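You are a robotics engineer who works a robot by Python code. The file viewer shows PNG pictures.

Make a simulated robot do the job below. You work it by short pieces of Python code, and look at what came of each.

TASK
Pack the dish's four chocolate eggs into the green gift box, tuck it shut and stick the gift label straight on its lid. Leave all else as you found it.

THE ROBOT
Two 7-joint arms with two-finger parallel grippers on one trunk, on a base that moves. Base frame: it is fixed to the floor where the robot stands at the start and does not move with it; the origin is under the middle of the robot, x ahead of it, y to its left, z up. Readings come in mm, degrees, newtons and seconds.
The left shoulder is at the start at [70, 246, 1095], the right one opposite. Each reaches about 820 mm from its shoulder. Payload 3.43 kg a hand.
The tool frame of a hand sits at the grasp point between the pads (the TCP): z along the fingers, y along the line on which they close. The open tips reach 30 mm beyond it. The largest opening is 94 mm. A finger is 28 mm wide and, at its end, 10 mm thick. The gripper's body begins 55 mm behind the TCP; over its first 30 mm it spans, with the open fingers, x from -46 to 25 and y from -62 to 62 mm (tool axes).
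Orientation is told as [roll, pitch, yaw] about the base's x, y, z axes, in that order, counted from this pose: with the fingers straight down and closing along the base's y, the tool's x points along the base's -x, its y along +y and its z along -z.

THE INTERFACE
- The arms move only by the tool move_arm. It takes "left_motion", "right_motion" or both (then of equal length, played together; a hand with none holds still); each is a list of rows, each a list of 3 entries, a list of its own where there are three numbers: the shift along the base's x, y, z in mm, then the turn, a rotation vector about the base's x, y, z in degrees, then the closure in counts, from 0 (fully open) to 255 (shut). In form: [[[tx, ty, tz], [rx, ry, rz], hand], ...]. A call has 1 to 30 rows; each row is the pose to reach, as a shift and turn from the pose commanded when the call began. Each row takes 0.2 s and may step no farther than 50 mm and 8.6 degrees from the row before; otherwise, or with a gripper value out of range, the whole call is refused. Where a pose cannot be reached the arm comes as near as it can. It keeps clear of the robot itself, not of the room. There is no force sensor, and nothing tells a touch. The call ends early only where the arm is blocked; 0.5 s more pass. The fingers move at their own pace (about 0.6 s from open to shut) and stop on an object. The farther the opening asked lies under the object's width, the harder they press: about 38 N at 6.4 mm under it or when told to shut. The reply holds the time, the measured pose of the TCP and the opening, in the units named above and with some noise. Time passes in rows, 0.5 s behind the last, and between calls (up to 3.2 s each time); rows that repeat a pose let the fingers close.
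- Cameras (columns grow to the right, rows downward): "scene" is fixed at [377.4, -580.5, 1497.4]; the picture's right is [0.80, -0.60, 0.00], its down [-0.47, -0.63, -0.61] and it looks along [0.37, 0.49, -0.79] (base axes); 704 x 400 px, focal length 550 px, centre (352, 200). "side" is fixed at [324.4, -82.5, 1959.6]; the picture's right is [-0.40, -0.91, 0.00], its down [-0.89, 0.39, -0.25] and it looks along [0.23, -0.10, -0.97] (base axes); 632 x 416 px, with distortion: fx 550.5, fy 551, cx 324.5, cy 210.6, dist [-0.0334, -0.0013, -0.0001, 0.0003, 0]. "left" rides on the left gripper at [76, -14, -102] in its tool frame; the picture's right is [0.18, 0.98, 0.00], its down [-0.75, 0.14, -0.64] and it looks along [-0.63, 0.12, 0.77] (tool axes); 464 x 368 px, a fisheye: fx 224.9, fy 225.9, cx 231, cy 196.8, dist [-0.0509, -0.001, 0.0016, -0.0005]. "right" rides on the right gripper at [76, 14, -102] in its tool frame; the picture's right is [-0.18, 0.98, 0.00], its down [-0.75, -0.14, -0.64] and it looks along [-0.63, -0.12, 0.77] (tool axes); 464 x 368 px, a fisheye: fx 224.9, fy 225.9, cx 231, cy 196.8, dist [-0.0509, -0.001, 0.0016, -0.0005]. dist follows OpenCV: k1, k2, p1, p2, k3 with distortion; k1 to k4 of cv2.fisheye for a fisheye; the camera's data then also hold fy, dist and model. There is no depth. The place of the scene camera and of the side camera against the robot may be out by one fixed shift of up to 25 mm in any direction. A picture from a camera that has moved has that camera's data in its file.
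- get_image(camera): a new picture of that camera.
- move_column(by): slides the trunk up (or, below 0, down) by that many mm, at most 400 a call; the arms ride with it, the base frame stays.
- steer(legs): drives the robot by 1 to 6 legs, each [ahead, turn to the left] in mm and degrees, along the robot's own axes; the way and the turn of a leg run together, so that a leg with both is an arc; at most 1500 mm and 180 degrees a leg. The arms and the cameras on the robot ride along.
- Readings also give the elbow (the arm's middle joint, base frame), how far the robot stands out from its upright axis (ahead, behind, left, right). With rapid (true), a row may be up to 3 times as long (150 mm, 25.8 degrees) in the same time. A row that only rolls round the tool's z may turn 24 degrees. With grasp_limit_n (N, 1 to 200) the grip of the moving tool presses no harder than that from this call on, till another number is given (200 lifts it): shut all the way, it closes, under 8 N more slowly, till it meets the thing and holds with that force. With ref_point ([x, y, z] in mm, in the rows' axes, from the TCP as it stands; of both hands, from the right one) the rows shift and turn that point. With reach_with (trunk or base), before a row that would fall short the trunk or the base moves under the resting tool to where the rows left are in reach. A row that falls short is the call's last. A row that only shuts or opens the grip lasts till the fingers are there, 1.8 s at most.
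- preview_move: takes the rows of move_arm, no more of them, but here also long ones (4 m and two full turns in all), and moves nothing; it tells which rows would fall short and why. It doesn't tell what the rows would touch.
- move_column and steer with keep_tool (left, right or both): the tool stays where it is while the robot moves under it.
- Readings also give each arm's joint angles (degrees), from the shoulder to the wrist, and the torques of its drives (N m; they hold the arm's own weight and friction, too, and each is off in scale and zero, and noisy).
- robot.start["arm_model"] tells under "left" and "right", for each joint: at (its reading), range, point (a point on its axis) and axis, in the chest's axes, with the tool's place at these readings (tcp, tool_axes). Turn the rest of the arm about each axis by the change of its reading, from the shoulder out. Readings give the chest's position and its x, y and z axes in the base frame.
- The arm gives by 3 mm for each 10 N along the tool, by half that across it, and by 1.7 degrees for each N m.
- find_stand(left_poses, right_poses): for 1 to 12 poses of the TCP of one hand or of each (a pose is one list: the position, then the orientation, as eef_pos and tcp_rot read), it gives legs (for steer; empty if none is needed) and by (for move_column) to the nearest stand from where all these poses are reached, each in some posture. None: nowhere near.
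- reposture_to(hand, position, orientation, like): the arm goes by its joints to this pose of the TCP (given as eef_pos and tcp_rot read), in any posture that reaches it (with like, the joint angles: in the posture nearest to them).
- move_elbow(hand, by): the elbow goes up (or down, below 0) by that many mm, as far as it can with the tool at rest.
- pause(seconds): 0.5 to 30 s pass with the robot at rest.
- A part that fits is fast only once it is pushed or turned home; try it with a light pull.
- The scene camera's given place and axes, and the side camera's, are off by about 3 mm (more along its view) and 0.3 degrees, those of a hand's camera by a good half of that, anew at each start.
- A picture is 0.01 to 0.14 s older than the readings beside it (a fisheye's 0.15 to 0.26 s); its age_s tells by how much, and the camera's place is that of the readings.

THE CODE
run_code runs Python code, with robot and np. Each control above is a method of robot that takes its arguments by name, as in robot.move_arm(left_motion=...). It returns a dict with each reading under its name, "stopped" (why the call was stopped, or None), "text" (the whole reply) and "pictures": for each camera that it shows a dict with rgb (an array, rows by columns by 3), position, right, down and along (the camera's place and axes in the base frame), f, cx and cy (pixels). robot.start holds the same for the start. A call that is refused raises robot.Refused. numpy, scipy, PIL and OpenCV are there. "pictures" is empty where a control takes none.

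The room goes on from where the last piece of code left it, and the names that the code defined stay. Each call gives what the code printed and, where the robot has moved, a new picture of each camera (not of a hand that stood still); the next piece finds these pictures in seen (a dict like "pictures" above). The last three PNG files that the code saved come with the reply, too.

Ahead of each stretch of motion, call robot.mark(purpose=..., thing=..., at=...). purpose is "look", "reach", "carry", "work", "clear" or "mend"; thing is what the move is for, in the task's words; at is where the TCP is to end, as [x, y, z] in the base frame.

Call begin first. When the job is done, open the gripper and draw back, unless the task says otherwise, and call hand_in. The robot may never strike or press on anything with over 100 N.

Request:
begin()

```text
The code runs in /workdir/runs/start0.
time_s: 0.0
left_eef_pos: [464.8, 27.5, 1025.8]
left_tcp_rot: [0.1, 0.0, -0.1]
left_finger_gap: 93.9
left_joint angles: [154.5, -3.3, 33.6, 94.7, 7.9, -73.8, 58.4]
left_joint torques: [16.14, 4.66, 0.57, -9.04, 0.03, 0.01, -0.09]
left_elbow: [217.4, 214.3, 1342.8]
right_eef_pos: [435.4, -392.9, 971.3]
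right_tcp_rot: [-0.1, 0.0, 0.0]
right_finger_gap: 94.1
right_joint angles: [164.2, 12.5, -18.0, 112.1, 6.7, -57.5, 0.2]
right_joint torques: [13.4, -3.6, 1.21, -5.45, -0.15, 0.07, 0.02]
right_elbow: [174.3, -318.0, 1355.5]
trunk travel left (down, up): [-675.0, 165.0]
robot x, y, heading: [0.5, 1.3, -0.2]
stands out: [525.0, 272.0, 309.0, 455.0]
chest position: [0.9, 0.3, 1094.8]
chest axes: [[1.0, 0.0, -0.0001], [0.0, 1.0, 0.0001], [0.0001, -0.0001, 1.0]]
at 0 s; pictures: scene, right, left, side
```

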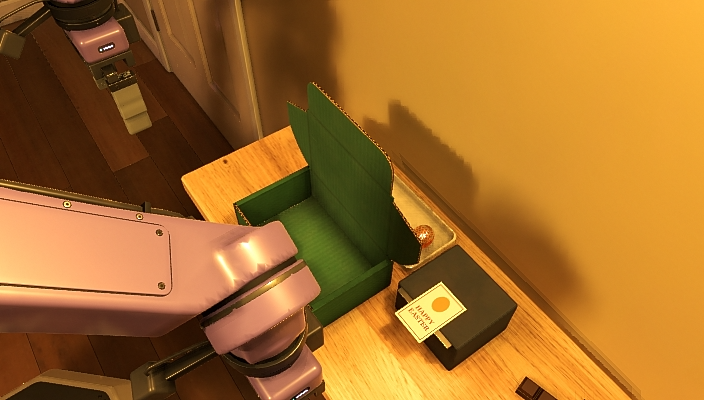

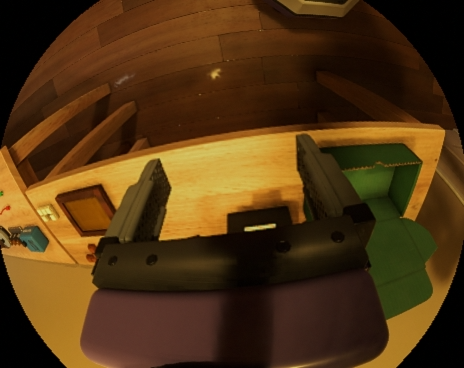

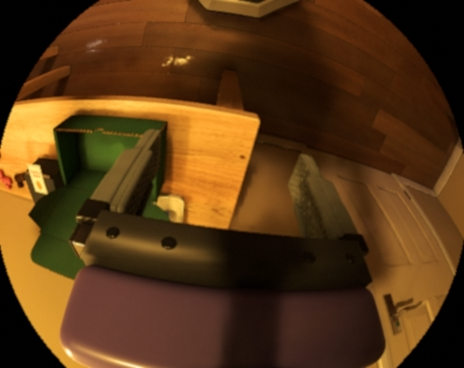

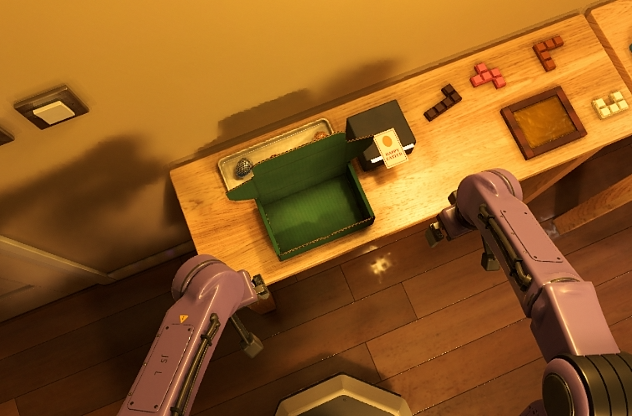

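```python
import numpy as np, cv2
from PIL import Image
S=robot.start
print(S.keys())
for k,p in S['pictures'].items():
    print(k,{a:(b if a!='rgb' else b.shape) for a,b in p.items()})
print(S['arm_model'])
def crop(p,box,scale,name):
    im=Image.fromarray(p['rgb'] if isinstance(p,dict) else p).crop(box)
    im=im.resize((int(im.width*scale),int(im.height*scale)),Image.BICUBIC); im.save(name)
crop(S['pictures']['scene'],(170,60,570,400),3,'a.png')
crop(S['pictures']['side'],(160,70,460,310),4,'b.png')
```

```text
dict_keys(['stopped', 'text', 'time_s', 'left_eef_pos', 'left_tcp_rot', 'left_finger_gap', 'left_joint angles', 'left_joint torques', 'left_elbow', 'right_eef_pos', 'right_tcp_rot', 'right_finger_gap', 'right_joint angles', 'right_joint torques', 'right_elbow', 'trunk travel left (down, up)', 'robot x, y, heading', 'stands out', 'chest position', 'chest axes', 'pictures', 'arm_model'])
scene {'position': array([ 377.4, -580.5, 1497.4]), 'right': array([ 0.8018, -0.5976,  0.    ]), 'down': array([-0.4727, -0.6343, -0.6117]), 'along': array([ 0.3655,  0.4905, -0.7911]), 'f': 549.5, 'cx': 352.0, 'cy': 200.0, 'age_s': 0.029, 'rgb': (400, 704, 3)}
right {'position': array([ 359.1, -378.8, 1072.4]), 'right': array([ 1.835e-01,  9.830e-01, -6.000e-04]), 'down': array([ 0.7538, -0.1403,  0.642 ]), 'along': array([ 0.631 , -0.1183, -0.7667]), 'f': 224.9, 'cx': 231.0, 'cy': 196.8, 'fy': 225.9, 'dist': array([-0.0509, -0.001 ,  0.0016, -0.0005]), 'model': 'fisheye', 'age_s': 0.186, 'rgb': (368, 464, 3)}
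left {'position': array([ 389.7,   13.7, 1128.6]), 'right': array([-1.832e-01,  9.830e-01,  8.000e-04]), 'down': array([0.753 , 0.1398, 0.6431]), 'along': array([ 0.6321,  0.1183, -0.7658]), 'f': 224.9, 'cx': 231.0, 'cy': 196.8, 'fy': 225.9, 'dist': array([-0.0509, -0.001 ,  0.0016, -0.0005]), 'model': 'fisheye', 'age_s': 0.199, 'rgb': (368, 464, 3)}
side {'position': array([ 324.4,  -82.5, 1959.6]), 'right': array([-0.4041, -0.9147,  0.    ]), 'down': array([-0.8856,  0.3912, -0.2504]), 'along': array([ 0.2291, -0.1012, -0.9681]), 'f': 550.5, 'cx': 324.5, 'cy': 210.6, 'fy': 551.0, 'dist': array([-0.0334, -0.0013, -0.0001,  0.0003,  0.    ]), 'model': 'radial', 'age_s': 0.044, 'rgb': (416, 632, 3)}
{'left': {'at': [154.5, -3.26, 33.58, 94.66, 7.87, -73.79, 58.44], 'range': [[-66.0, 170.0], [-23.0, 147.0], [-147.0, 147.0], [2.0, 144.0], [-164.0, 164.0], [-164.0, 164.0], [-172.0, 172.0]], 'point': [[69.9, 177.2, 0.1], [69.9, 246.4, 0.0], [107.2, 241.5, 78.3], [216.2, 213.6, 249.5], [305.7, 152.2, 226.1], [465.2, 28.1, 121.7], [465.2, 28.0, 66.7]], 'axis': [[0.0, -1.0, 0.0001], [-0.9026, 0.0001, 0.4304], [-0.4298, 0.0567, -0.9012], [0.5196, 0.8318, -0.1954], [-0.7012, 0.5458, 0.4588], [-0.7385, -0.4525, 0.4999], [-0.0006, 0.0003, 1.0]], 'slides': [False, False, False, False, False, False, False], 'tcp': [465.3, 28.0, -68.3], 'tool_axes': [[-1.0, 0.0007, -0.0006], [0.0007, 1.0, -0.0003], [0.0006, -0.0003, -1.0]]}, 'right': {'at': [164.16, 12.48, -17.98, 112.1, 6.72, -57.47, 0.18], 'range': [[-66.0, 170.0], [-23.0, 147.0], [-147.0, 147.0], [2.0, 144.0], [-164.0, 164.0], [-164.0, 164.0], [-172.0, 172.0]], 'point': [[69.9, -176.9, 0.1], [69.9, -246.1, 0.1], [93.0, -264.9, 81.7], [173.6, -317.6, 262.5], [269.1, -348.1, 214.8], [435.4, -393.1, 66.2], [435.4, -393.1, 11.2]], 'axis':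 [[0.0, -1.0, 0.0001], [0.9621, 0.0, -0.2728], [0.2663, -0.216, 0.9394], [0.353, 0.9287, 0.1135], [0.7309, -0.198, -0.6532], [0.0028, -0.866, -0.5001], [0.0003, -0.0001, -1.0]], 'slides': [False, False, False, False, False, False, False], 'tcp': [435.4, -393.2, -123.8], 'tool_axes': [[-1.0, 0.0001, -0.0003], [0.0001, 1.0, -0.0001], [0.0003, -0.0001, -1.0]]}}
at 0 s; pictures: a.png, b.png
```

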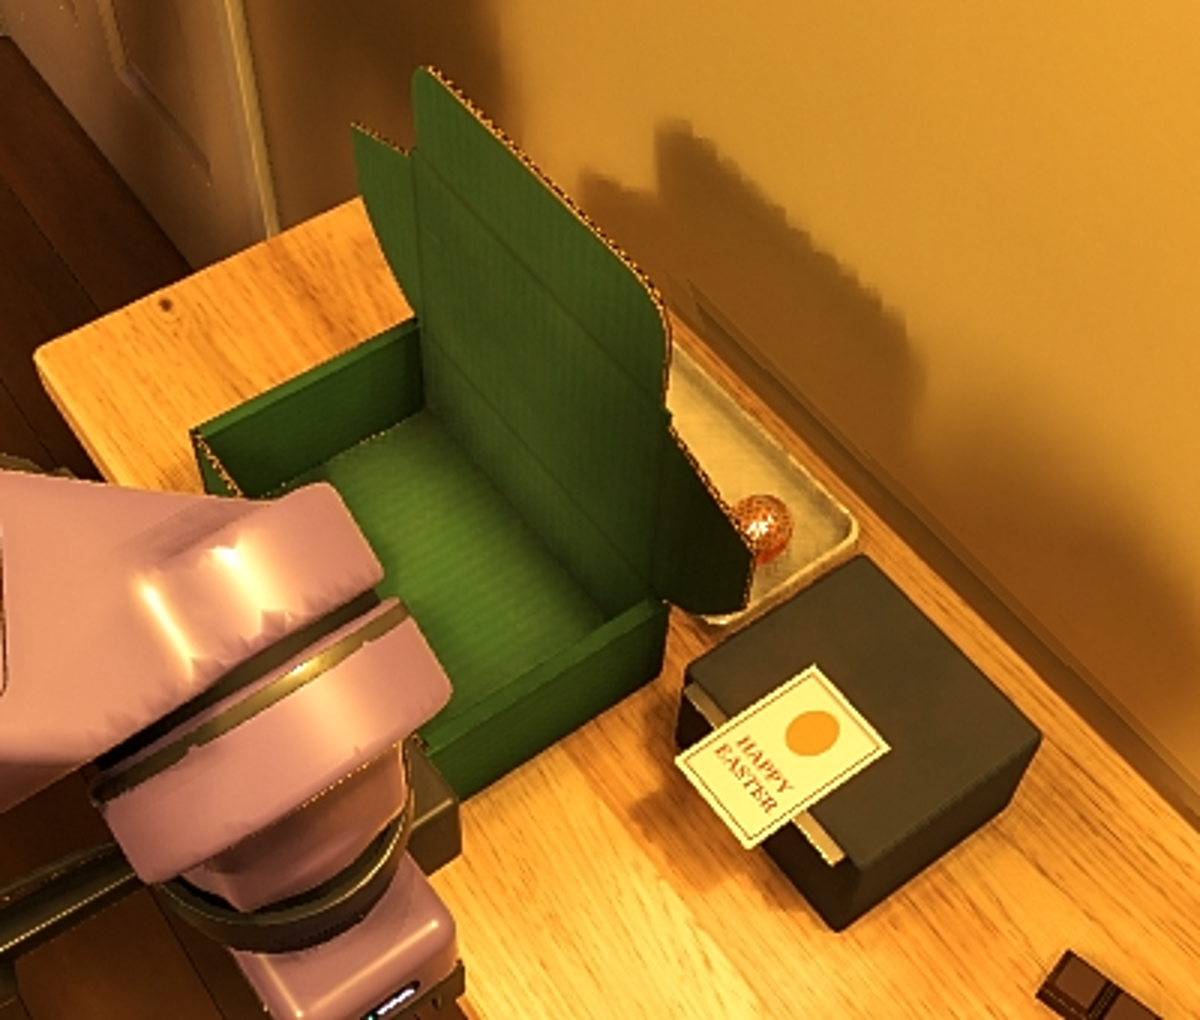

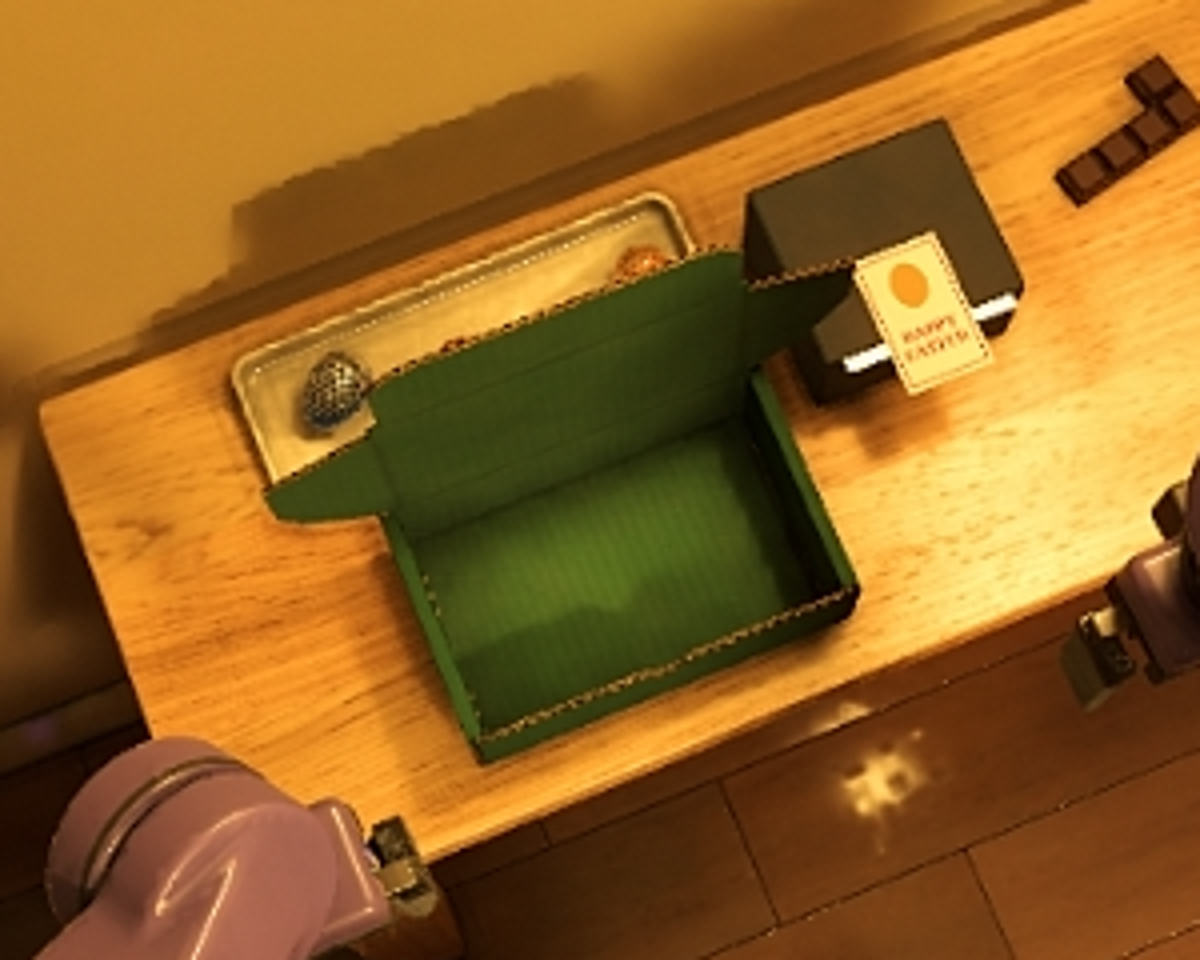

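```python
from PIL import ImageDraw
from scipy.spatial.transform import Rotation as Rot
from scipy.optimize import least_squares
def grab(cam,n=6):
    ims=[]
    for i in range(n):
        r=robot.get_image(camera=cam); p=r['pictures'][cam]; ims.append(p['rgb'].astype(float))
    p=dict(p); p['rgb']=np.clip(np.mean(ims,0),0,255).astype(np.uint8); p['t']=r.get('time_s'); return p
def Rc(p): return np.array([p['right'],p['down'],p['along']])
def proj(p,X):
    X=np.atleast_2d(np.array(X,float)); c=(X-p['position'])@Rc(p).T
    fx=p['f']; fy=p.get('fy',fx); m=p.get('model')
    if m=='fisheye':
        r=np.hypot(c[:,0],c[:,1]); th=np.arctan2(r,c[:,2]); k=p['dist']
        td=th*(1+k[0]*th**2+k[1]*th**4+k[2]*th**6+k[3]*th**8)
        x=c[:,0]/np.maximum(r,1e-9)*td; y=c[:,1]/np.maximum(r,1e-9)*td
    else:
        x=c[:,0]/c[:,2]; y=c[:,1]/c[:,2]
        if m=='radial':
            k1,k2,p1,p2,k3=p['dist']; r2=x*x+y*y; g=1+k1*r2+k2*r2**2+k3*r2**3
            x,y=x*g+2*p1*x*y+p2*(r2+2*x*x), y*g+p1*(r2+2*y*y)+2*p2*x*y
    return np.c_[fx*x+p['cx'],fy*y+p['cy']]
def ray(p,uv):
    fx=p['f']; fy=p.get('fy',fx); m=p.get('model')
    x=(uv[0]-p['cx'])/fx; y=(uv[1]-p['cy'])/fy
    if m=='fisheye':
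        td=np.hypot(x,y); th=td; k=p['dist']
        for i in range(30): th=td/(1+k[0]*th**2+k[1]*th**4+k[2]*th**6+k[3]*th**8)
        d=np.array([x/td*np.sin(th),y/td*np.sin(th),np.cos(th)])
    else:
        if m=='radial':
            k1,k2,p1,p2,k3=p['dist']; x0,y0=x,y
            for i in range(20):
                r2=x*x+y*y; g=1+k1*r2+k2*r2**2+k3*r2**3
                x,y=(x0-2*p1*x*y-p2*(r2+2*x*x))/g,(y0-p1*(r2+2*y*y)-2*p2*x*y)/g
        d=np.array([x,y,1.])
    d=Rc(p).T@d; return d/np.linalg.norm(d)
def onz(p,uv,z):
    d=ray(p,uv); return p['position']+d*(z-p['position'][2])/d[2]
def tri(*obs):
    A=np.zeros((3,3)); b=np.zeros(3)
    for p,uv in obs:
        d=ray(p,uv); M=np.eye(3)-np.outer(d,d); A+=M; b+=M@p['position']
    X=np.linalg.solve(A,b)
    return X.round(1),[ (proj(p,X)[0]-uv).round(1) for p,uv in obs]
def zoom(p,box,s,name,gamma=1.0,pts=None,lines=None,grid=20):
    a=p['rgb'].astype(float)/255; a=(a**gamma*255).astype(np.uint8)
    im=Image.fromarray(a).crop(box); im=im.resize((int(im.width*s),int(im.height*s)),Image.BICUBIC)
    d=ImageDraw.Draw(im)
    f=lambda u:((u[0]+.5-box[0])*s,(u[1]+.5-box[1])*s)
    if grid:
        for u in range(-(-box[0]//grid)*grid,box[2],grid):
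            x=f((u,0))[0]; d.line([(x,0),(x,8)],fill='cyan'); d.text((x+2,8),str(u),fill='cyan')
            for v in range(-(-box[1]//grid)*grid,box[3],grid):
                x,y=f((u,v)); d.line([(x-2,y),(x+2,y)],fill='cyan'); d.line([(x,y-2),(x,y+2)],fill='cyan')
        for v in range(-(-box[1]//grid)*grid,box[3],grid):
            y=f((0,v))[1]; d.line([(0,y),(8,y)],fill='cyan'); d.text((10,y-5),str(v),fill='cyan')
    if pts is not None:
        for u in proj(p,pts):
            x,y=f(u); d.ellipse([x-3,y-3,x+3,y+3],outline='red')
    if lines is not None:
        for L in lines:
            L=np.array(L,float); Q=np.concatenate([np.linspace(L[i],L[i+1],10) for i in range(len(L)-1)])
            d.line([f(u) for u in proj(p,Q)],fill='magenta')
    if name: im.save(name)
    return im
P0={c:grab(c) for c in ['scene','side','left','right']}
print([P0[c]['t'] for c in P0])
zoom(P0['scene'],(220,70,440,340),4.5,'a.png',0.65)
zoom(P0['side'],(210,100,430,270),6,'b.png',0.65)
zoom(P0['left'],(0,80,280,290),4.5,'c.png',0.65)
```

```text
[None, None, None, None]
at 0 s; pictures: a.png, b.png, c.png
```

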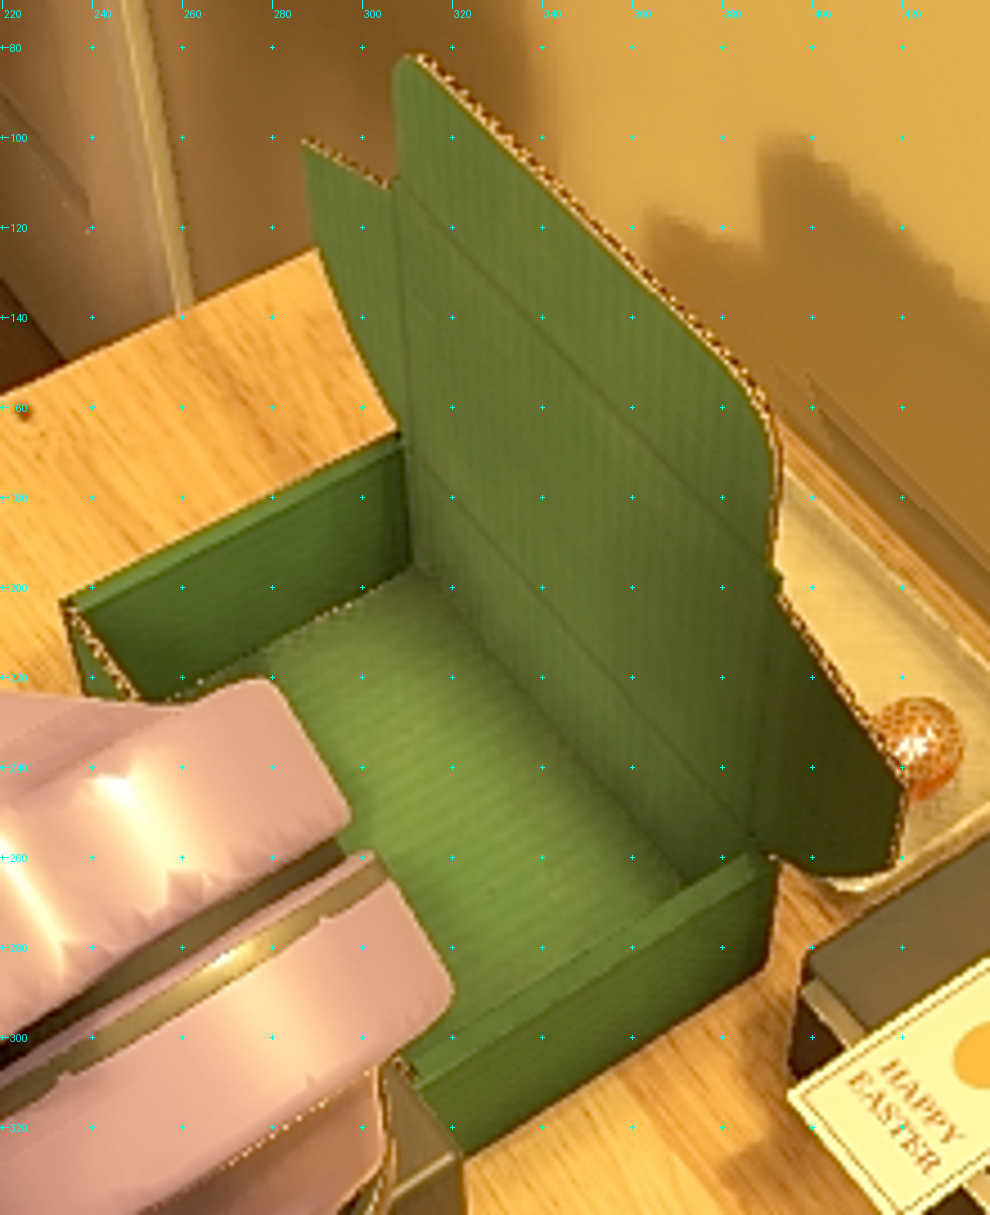

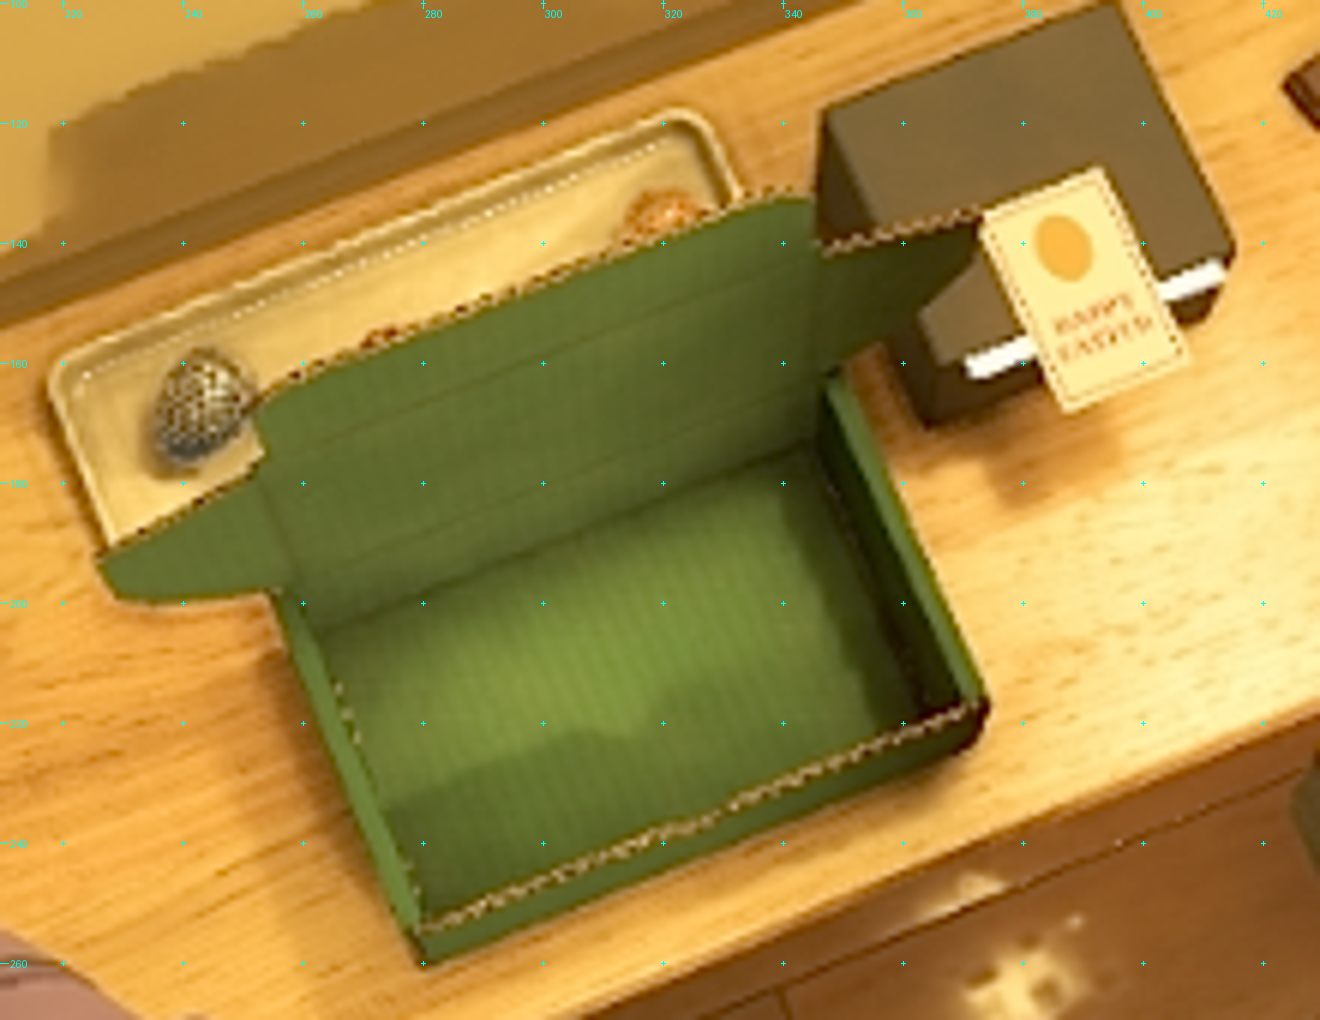

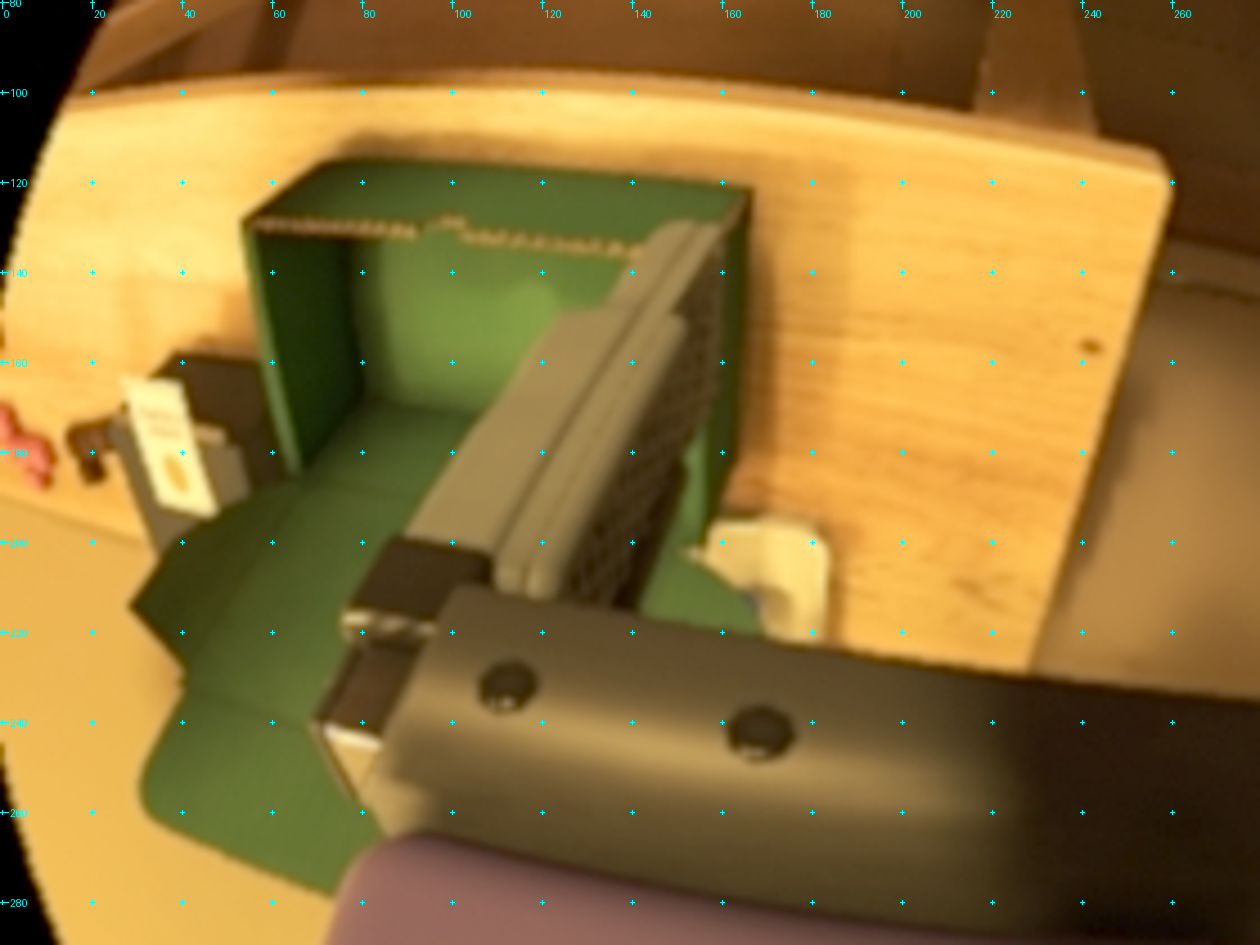

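```python
zoom(P0['right'],(210,110,464,330),5,'a.png',0.65)
zoom(P0['scene'],(380,160,540,390),5,'b.png',0.8)
sc,sd,lf,rt=[P0[c] for c in ['scene','side','left','right']]
print('FL top',tri((sc,(233.5,203)),(sd,(278,255))))
print('FR top',tri((sc,(312,311)),(sd,(374.3,216))))
print('BL top',tri((sc,(307.5,165.5)),(sd,(254.5,198.5))))
print('BR top',tri((sc,(392,261)),(sd,(349.5,161))))
print('floor BL',tri((sc,(311.5,196)),(sd,(263,205))))
print('lid L corner',tri((sc,(307.3,110)),(sd,(253.5,175.5))))
print('lid R corner',tri((sc,(390.5,196)),(sd,(345,139.5))))
print('wing L tip',tri((sc,(286.7,101)),(sd,(226,192))))
print('wing R tip',tri((sc,(421,244)),(sd,(373,134))))
print('knot, ',tri((sc,(225,161)),(lf,(242,156.5))))
print('table corner',tri((sc,(181.5,178)),(lf,(260,119))))
```

```text
FL top (array([537.3, -73.7, 844.1]), [array([ 2. , -1.3]), array([0.6, 1.6])])
FR top (array([ 532.6, -289.6,  842. ]), [array([ 2.2, -1.5]), array([0.6, 1.5])])
BL top (array([669.9, -74.3, 839.3]), [array([ 1.8, -1.1]), array([0.4, 1.6])])
BR top (array([ 665.1, -292.4,  840. ]), [array([ 1.9, -1.2]), array([0.3, 1.4])])
floor BL (array([666.8, -85.4, 775.5]), [array([ 2.4, -1.5]), array([0.6, 2. ])])
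lid L corner (array([670.3, -90. , 970.9]), [array([ 2.8, -1.7]), array([0.5, 2.4])])
lid R corner (array([ 666.6, -277.4,  971.3]), [array([ 3.1, -1.8]), array([0.4, 2.3])])
wing L tip (array([671.3, -29.5, 942.8]), [array([ 2.3, -1.4]), array([0.5, 2. ])])
wing R tip (array([ 665.8, -339.1,  940.7]), [array([ 3. , -1.7]), array([0.3, 2.1])])
knot,  (array([584.2,  70.3, 775.4]), [array([ 0.1, -0.2]), array([-0.1, -0.2])])
table corner (array([507.6,  85.4, 770.4]), [array([ 0.6, -0.7]), array([-0. , -0.9])])
at 0 s; pictures: a.png, b.png
```

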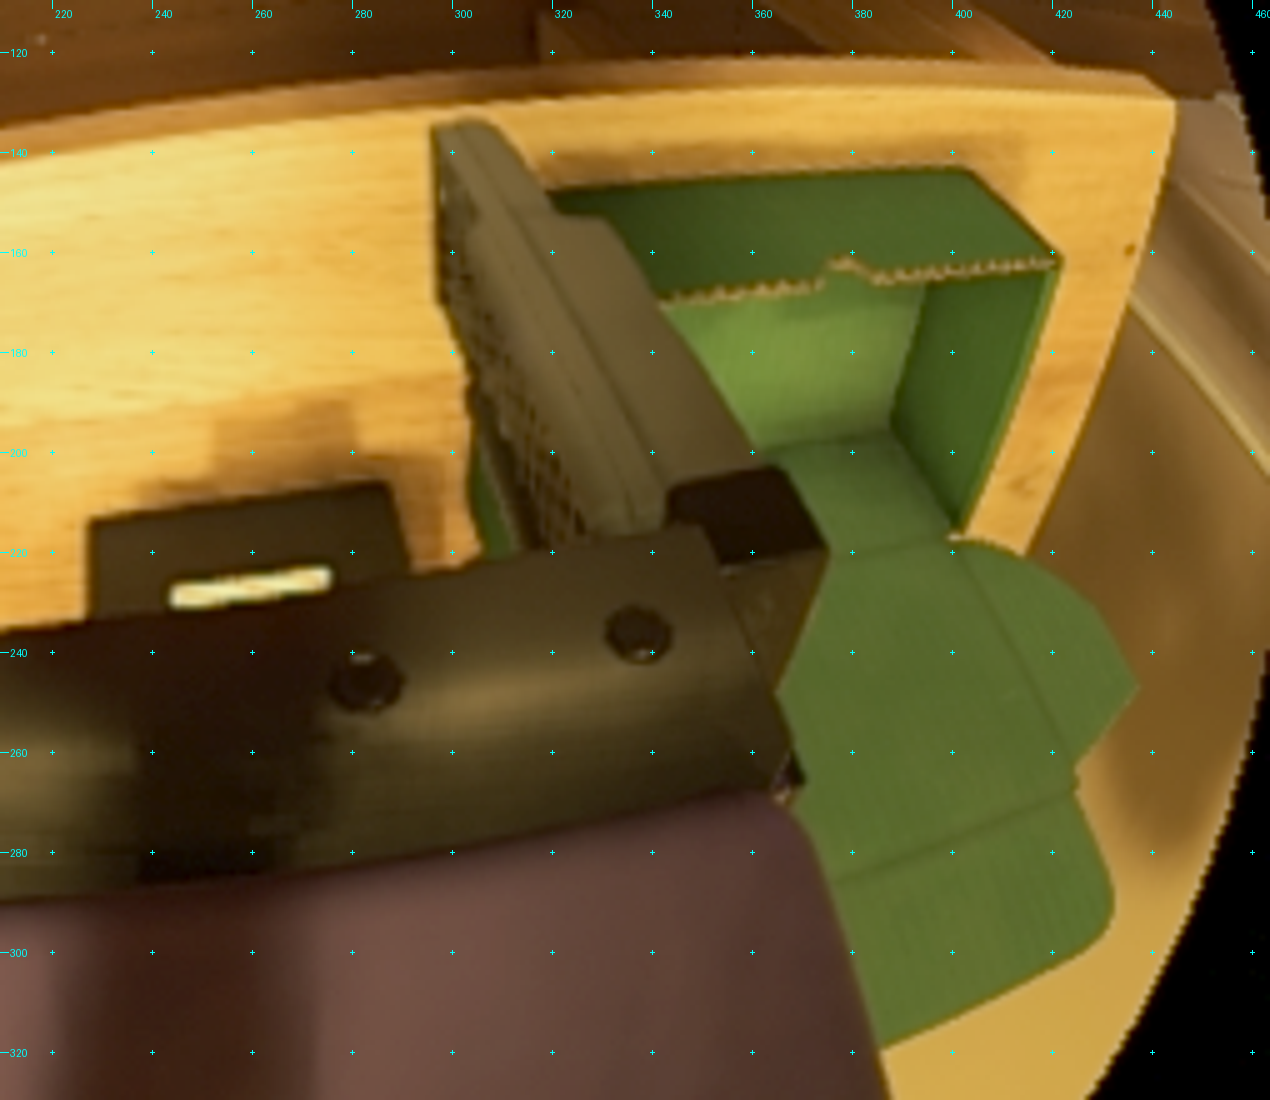

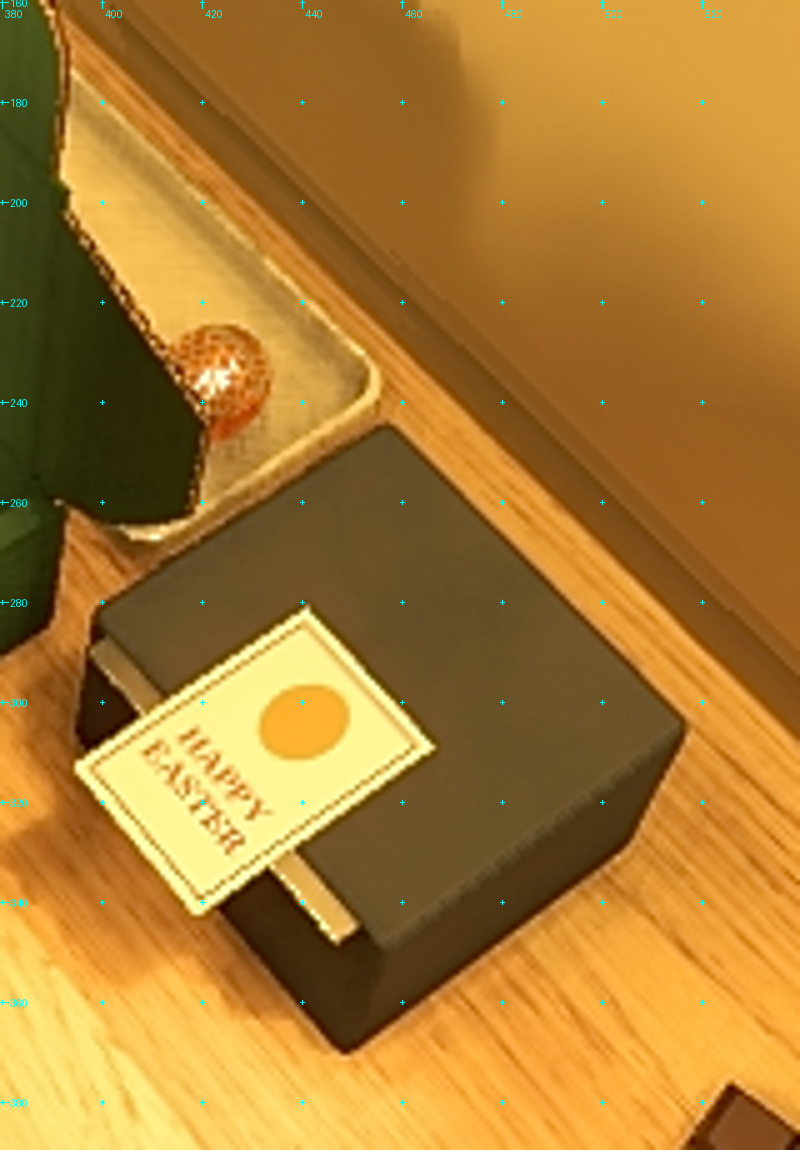

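```python
OBS={
'FLt':{'scene':(233.5,203),'side':(278,255),'right':(421.5,162)},
'FRt':{'scene':(312,311),'side':(374.3,216),'left':(53.5,128)},
'FLb':{'side':(280,260.5),'left':(166.5,121),'right':(402.5,143)},
'FRb':{'side':(371,225),'left':(72,115.5)},
'BLt':{'scene':(307.5,165.5),'side':(254.5,198.5)},
'BRt':{'scene':(392,261),'side':(349.5,161)},
'flBL':{'scene':(311.5,196),'side':(263,205),'right':(388,195)},
'lidL':{'scene':(307.3,110),'side':(253.5,175.5),'right':(424.5,267.5)},
'lidR':{'scene':(390.5,196),'side':(345,139.5),'left':(40.5,232)},
'wL':{'scene':(286.7,101),'side':(226,192),'right':(437,247)},
'wR':{'scene':(421,244),'side':(373,134),'left':(28.5,214)},
'knot':{'scene':(225,161),'left':(242,156.5),'right':(435.5,159.5)},
'notch':{'side':(322,238),'left':(98.5,128.5),'right':(378.5,162.5)},
'labNL':{'scene':(394.5,312.5),'side':(387.3,168.3),'left':(40,164.5)},
'labNR':{'scene':(419,342.5),'side':(408.3,159),'left':(27,163.5)},
'labFR':{'scene':(466.5,308.5),'side':(393,127.3)},
'labFL':{'scene':(441,281),'side':(372.7,135.8),'left':(48,193.5)},
'dBR':{'scene':(517,304),'side':(395.5,99.5)},
'dFR':{'scene':(457,349),'side':(416,141)},
'dFLb':{'side':(364,171),'right':(287,205.5),'left':(38,158)},
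'dFRb':{'scene':(448.5,370.5),'right':(227.5,213.5)},
}
def adj(p,x):
    q=dict(p); q['position']=p['position']+x[:3]; R=Rot.from_rotvec(np.radians(x[3:6])).as_matrix()
    for k in ['right','down','along']: q[k]=R@p[k]
    return q
names=list(OBS); cams=['scene','side','left','right']
X0=np.array([tri(*[(P0[c],uv) for c,uv in OBS[n].items()])[0] for n in names])
def res(v):
    sh=v[:3]; C={}; r=[sh/15]
    for i,c in enumerate(cams):
        x=v[3+6*i:9+6*i].copy()
        if i<2: r+= [x[:3]/3,x[3:]/.3]; x[:3]+=sh
        else: r+=[x[:3]/1.5,x[3:]/.2]
        C[c]=adj(P0[c],x)
    X=v[27:].reshape(-1,3)
    for j,n in enumerate(names):
        for c,uv in OBS[n].items(): r.append((proj(C[c],X[j])[0]-uv)/0.6)
    return np.concatenate(r)
s=least_squares(res,np.r_[np.zeros(27),X0.ravel()],loss='soft_l1')
v=s.x; print(v[:3].round(1)); print(v[3:27].reshape(4,6).round(2)); print(s.cost)
CO={c:v[3+6*i:9+6*i]+(np.r_[v[:3],0,0,0] if i<2 else 0) for i,c in enumerate(cams)}
C0={c:adj(P0[c],CO[c]) for c in cams}
PT={n:x for n,x in zip(names,v[27:].reshape(-1,3))}
for n in names: print(n,PT[n].round(1),[(proj(C0[c],PT[n])[0]-uv).round(1).tolist() for c,uv in OBS[n].items()])
```

```text
[  7.7  -1.2 -15.1]
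[[ 1.99 -0.26  1.26  0.01 -0.08 -0.  ]
 [-1.56  0.21 -1.87 -0.01  0.13  0.15]
 [ 0.64  0.49 -0.53  0.11 -0.06  0.07]
 [-0.73 -0.48  0.67  0.04  0.07 -0.15]]
69.73486230178226
FLt [544.7 -74.1 827.4] [[0.1, 0.6], [-0.2, -0.1], [0.6, 0.1]]
FRt [ 540.1 -289.9  825.1] [[-0.1, 0.3], [-0.2, 0.1], [-0.0, 0.7]]
FLb [544.8 -73.1 757.8] [[-0.1, -0.0], [-0.1, 0.1], [0.0, -0.1]]
FRb [ 537.6 -286.1  763.6] [[-0.4, -0.5], [-0.3, -0.8]]
BLt [676.8 -75.2 824.9] [[-0.2, 0.1], [-0.1, -0.4]]
BRt [ 672.5 -293.1  825.3] [[-0.2, 0.1], [-0.1, -0.4]]
flBL [673.1 -86.1 761.9] [[-0.0, -0.4], [0.1, 0.4], [-1.1, 0.0]]
lidL [676.7 -91.  956.8] [[0.2, -0.3], [0.2, 0.4], [-0.1, -0.1]]
lidR [ 673.5 -277.9  956.7] [[0.3, -0.4], [0.1, 0.5], [-0.1, -0.3]]
wL [678.  -30.1 927.9] [[-0.1, 0.1], [-0.1, 0.2], [-0.2, 0.3]]
wR [ 672.5 -339.9  926.9] [[0.2, -0.4], [0.3, 0.3], [0.1, -0.3]]
knot [597.   75.3 754.3] [[0.2, 0.0], [0.0, -0.1], [0.2, -0.1]]
notch [ 540.2 -179.7  820.2] [[3.8, -0.7], [0.5, 0.1], [0.4, -0.2]]
labNL [ 623.4 -358.   830.5] [[-0.1, 0.3], [-0.5, -0.1], [-0.2, 0.3]]
labNR [ 622.2 -408.2  832.4] [[0.3, -0.2], [0.1, 0.4], [-0.0, -0.2]]
labFR [ 702.  -409.8  832.3] [[-0.0, 0.0], [-0.0, -0.0]]
labFL [ 702.2 -360.3  833.2] [[-0.1, 0.2], [-0.4, -0.2], [-0.3, -0.0]]
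dBR [ 760.5 -444.1  830.2] [[-0.1, 0.1], [-0.0, -0.3]]
dFR [ 654.5 -442.4  830.6] [[-0.1, 0.1], [-0.0, -0.3]]
dFLb [ 649.3 -327.7  768. ] [[2.6, 1.3], [-0.1, 0.2], [27.0, 2.0]]
dFRb [ 653.2 -442.6  761.4] [[-0.0, -0.2], [-0.3, -0.2]]
at 0 s; pictures: none, as the robot has not moved
```

```python
del OBS['notch']['side']; del OBS['dFLb']['left']
names=list(OBS)
X0=np.array([PT[n] for n in names])
s=least_squares(res,np.r_[np.zeros(27),X0.ravel()],loss='soft_l1')
v=s.x; print(v[:3].round(1)); print(v[3:27].reshape(4,6).round(2)); print(s.cost)
CO={c:v[3+6*i:9+6*i]+(np.r_[v[:3],0,0,0] if i<2 else 0) for i,c in enumerate(cams)}
C0={c:adj(P0[c],CO[c]) for c in cams}
PT={n:x for n,x in zip(names,v[27:].reshape(-1,3))}
for n in names: print(n,PT[n].round(1))
sc,sd,lf,rt=[C0[c] for c in cams]
print('egg R',tri((sc,(423.3,235.5)),(sd,(320,137.5))))
print('dish corner',tri((sc,(455,236)),(sd,(325,118.5))))
for uv in [(170,171),(266,286),(584,14),(440,215)]: print('table',onz(sd,uv,759).round())
for uv in [(217.5,163),(221,158.5),(325,118),(333,131),(227,190)]: print('dish',onz(sd,uv,775).round())
for uv in [(243,167.5),(273,161),(320,137.5)]: print('egg',onz(sd,uv,780).round())
zoom(sd,(130,60,430,310),4,'a.png',0.8)
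zoom(sc,(330,100,704,400),3,'b.png',0.8)
zoom(sd,(0,0,632,416),2,'c.png',0.7,grid=40)
```

```text
[  6.6  -0.2 -14.3]
[[ 2.64 -0.15  1.   -0.06 -0.09 -0.02]
 [-2.14  0.14 -1.53 -0.02  0.06  0.14]
 [ 0.54  0.39 -0.17  0.05 -0.02  0.05]
 [-0.62 -0.38  0.28  0.06  0.09 -0.13]]
11.099147710037098
FLt [544.7 -73.4 827. ]
FRt [ 539.7 -289.8  825.9]
FLb [544.6 -73.2 758.1]
FRb [ 537.  -285.4  765.5]
BLt [677.  -74.5 824.4]
BRt [ 672.5 -292.8  825.3]
flBL [673.3 -85.5 761.3]
lidL [676.8 -90.4 956.5]
lidR [ 673.1 -277.7  957.4]
wL [678.2 -29.4 927.5]
wR [ 672.1 -339.7  927.6]
knot [596.6  74.8 754.6]
notch [ 539.7 -181.   820.8]
labNL [ 623.  -357.9  831.3]
labNR [ 621.8 -408.1  833.2]
labFR [ 701.9 -409.6  832.6]
labFL [ 701.8 -360.2  833.9]
dBR [ 760.4 -443.9  830.5]
dFR [ 654.3 -442.1  830.9]
dFLb [ 657.2 -325.6  758.6]
dFRb [ 653.4 -442.3  760.8]
egg R (array([ 764.6, -263.7,  774. ]), [array([ 0.6, -0.3]), array([0.1, 0.4])])
dish corner (array([ 803.9, -293.3,  772.6]), [array([ 0.3, -0.2]), array([0. , 0.2])])
table [834.  78. 759.]
table [506. -24. 759.]
table [ 810. -998.  759.]
table [ 496. -437.  759.]
dish [802. -29. 775.]
dish [809. -40. 775.]
dish [ 805. -294.  775.]
dish [ 768. -297.  775.]
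dish [734. -25. 775.]
egg [767. -77. 780.]
egg [ 754. -144.  780.]
egg [ 764. -263.  780.]
at 0 s; pictures: a.png, b.png, c.png
```

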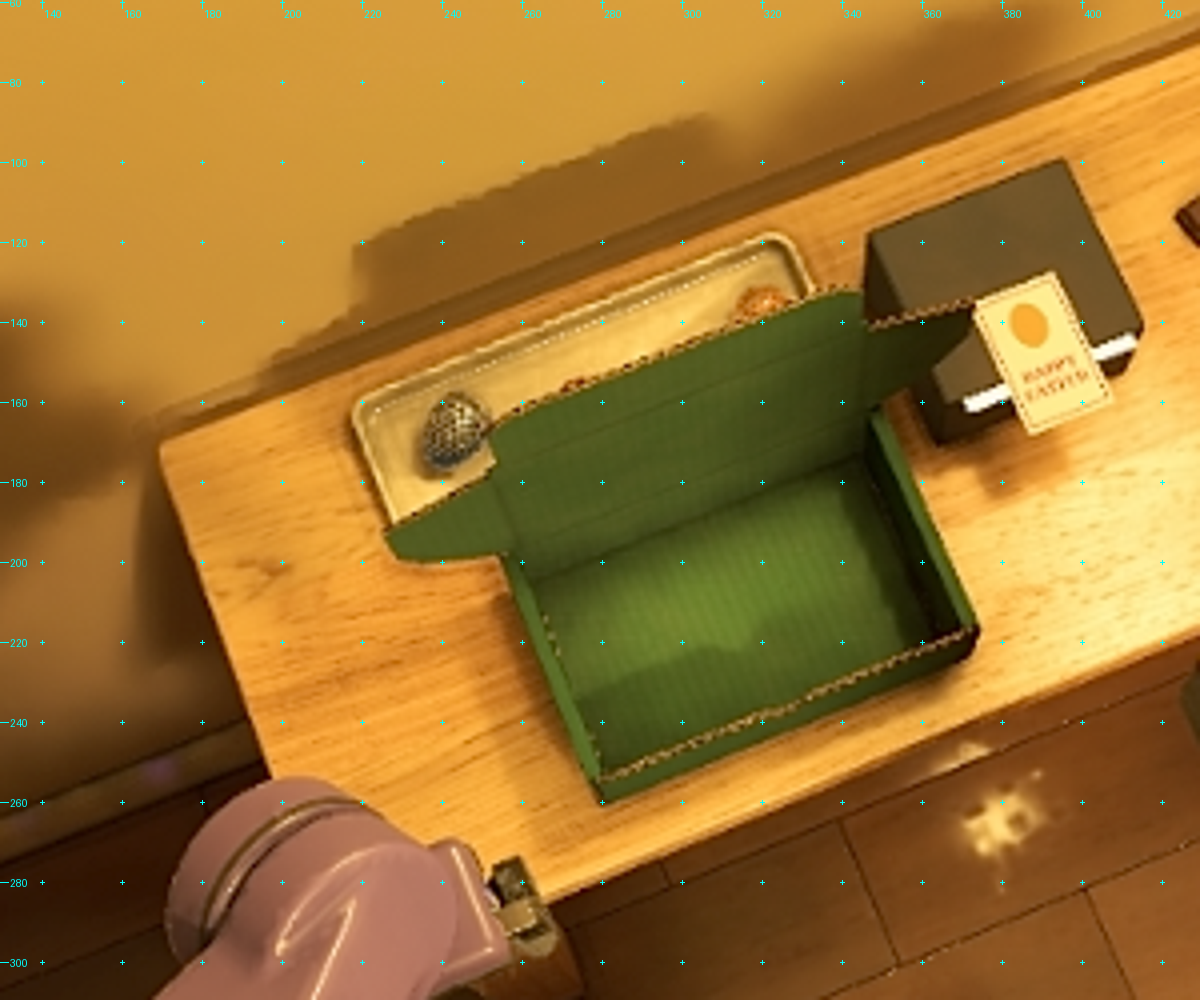

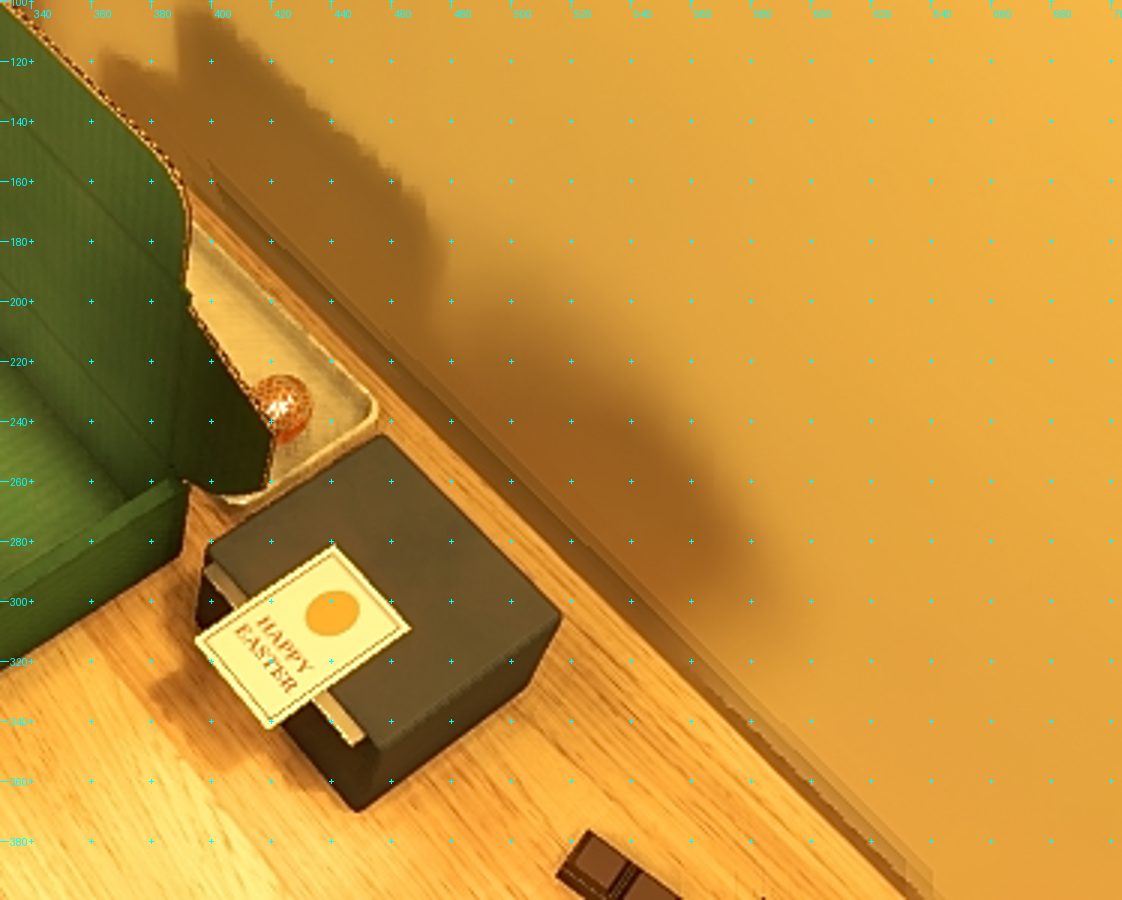

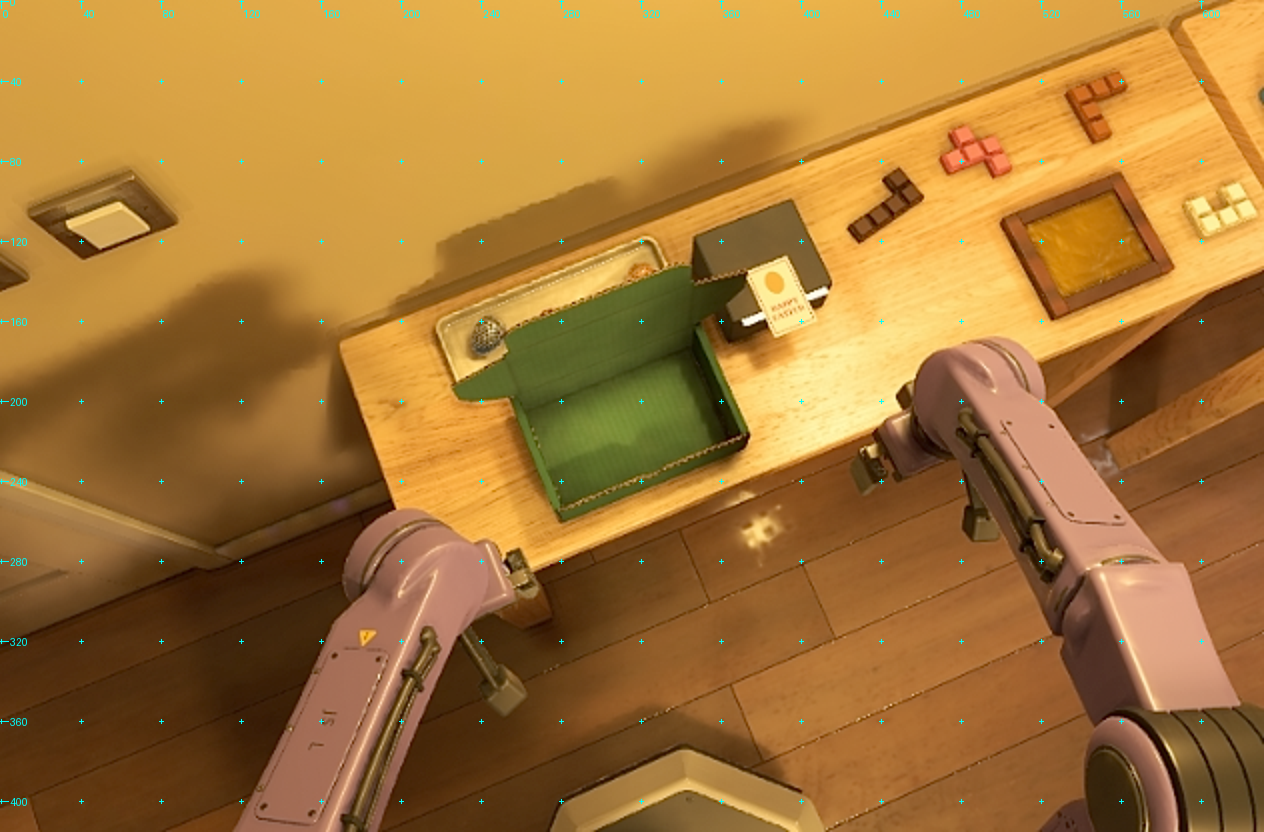

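```python
AM=S['arm_model']
def fk(hand,q,chest=None):
    m=AM[hand]; R=np.eye(3); t=np.zeros(3); pts=[]; axs=[]; Ts=[]
    for i in range(7):
        a=R@np.array(m['axis'][i]); a/=np.linalg.norm(a); p=R@np.array(m['point'][i])+t
        pts.append(p); axs.append(a)
        Q=Rot.from_rotvec(a*np.radians(q[i]-m['at'][i])).as_matrix()
        R=Q@R; t=Q@(t-p)+p; Ts.append((R.copy(),t.copy()))
    tcp=R@np.array(m['tcp'])+t; A=R@np.array(m['tool_axes']).T
    pts=np.array(pts); axs=np.array(axs)
    if chest is not None:
        cp,cR=chest; pts=pts@cR.T+cp; axs=axs@cR.T; tcp=cR@tcp+cp; A=cR@A
    return pts,axs,tcp,A
def chest_of(r): return (np.array(r['chest position'],float),np.array(r['chest axes'],float).T)
L=[]
for h in ['left','right']:
    pts,axs,tcp,A=fk(h,S[h+'_joint angles'],chest_of(S))
    L+=[[pts[3],pts[4],pts[5],tcp],[pts[5]-60*axs[5],pts[5]+60*axs[5]]]
    for zz,rr in [(-190,50),(-135,50)]:
        L.append([tcp+A@np.array([rr*np.cos(a),rr*np.sin(a),zz]) for a in np.linspace(0,2*np.pi,17)])
    L.append([tcp+A@np.array(c) for c in [(-46,-62,-55),(25,-62,-55),(25,62,-55),(-46,62,-55),(-46,-62,-55)]])
    L.append([tcp+A@np.array(c) for c in [(0,-47,30),(0,-47,0),(0,47,0),(0,47,30)]])
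zoom(sc,(0,0,400,400),3,'a.png',0.6,lines=L,grid=40)
zoom(sd,(130,150,632,416),2.6,'b.png',0.6,lines=L,grid=40)
for uv in [(110,277),(140,264),(190,247)]: print('skirt',onz(sd,uv,0).round(),onz(sd,uv,80).round())
for uv in [(340,372),(405,402),(280,402)]: print('base',[onz(sd,uv,z).round() for z in (100,200,300)])
print('base', tri((sd,(340,372)),(lf,(256,17))))
print(onz(sd,(275,308),0),onz(sd,(262,314),0))
zoom(lf,(180,0,464,368),3,'c.png',0.6,grid=40)
```

```text
skirt [870. 511.   0.] [848. 487.  80.]
skirt [872. 397.   0.] [849. 378.  80.]
skirt [858. 212.   0.] [836. 200.  80.]
base [array([ 252., -105.,  100.]), array([ 256., -104.,  200.]), array([ 260., -102.,  300.])]
base [array([  84., -257.,  100.]), array([  97., -247.,  200.]), array([ 110., -238.,  300.])]
base [array([244., 108., 100.]), array([249.,  98., 200.]), array([253.,  87., 300.])]
base (array([ 341.2,  -38.6, 1115.8]), [array([-46.9, -15.2]), array([-240. ,  -84.9])])
[535.21548153  14.13198548   0.        ] [534.26199973  63.55790621   0.        ]
at 0 s; pictures: a.png, b.png, c.png
```

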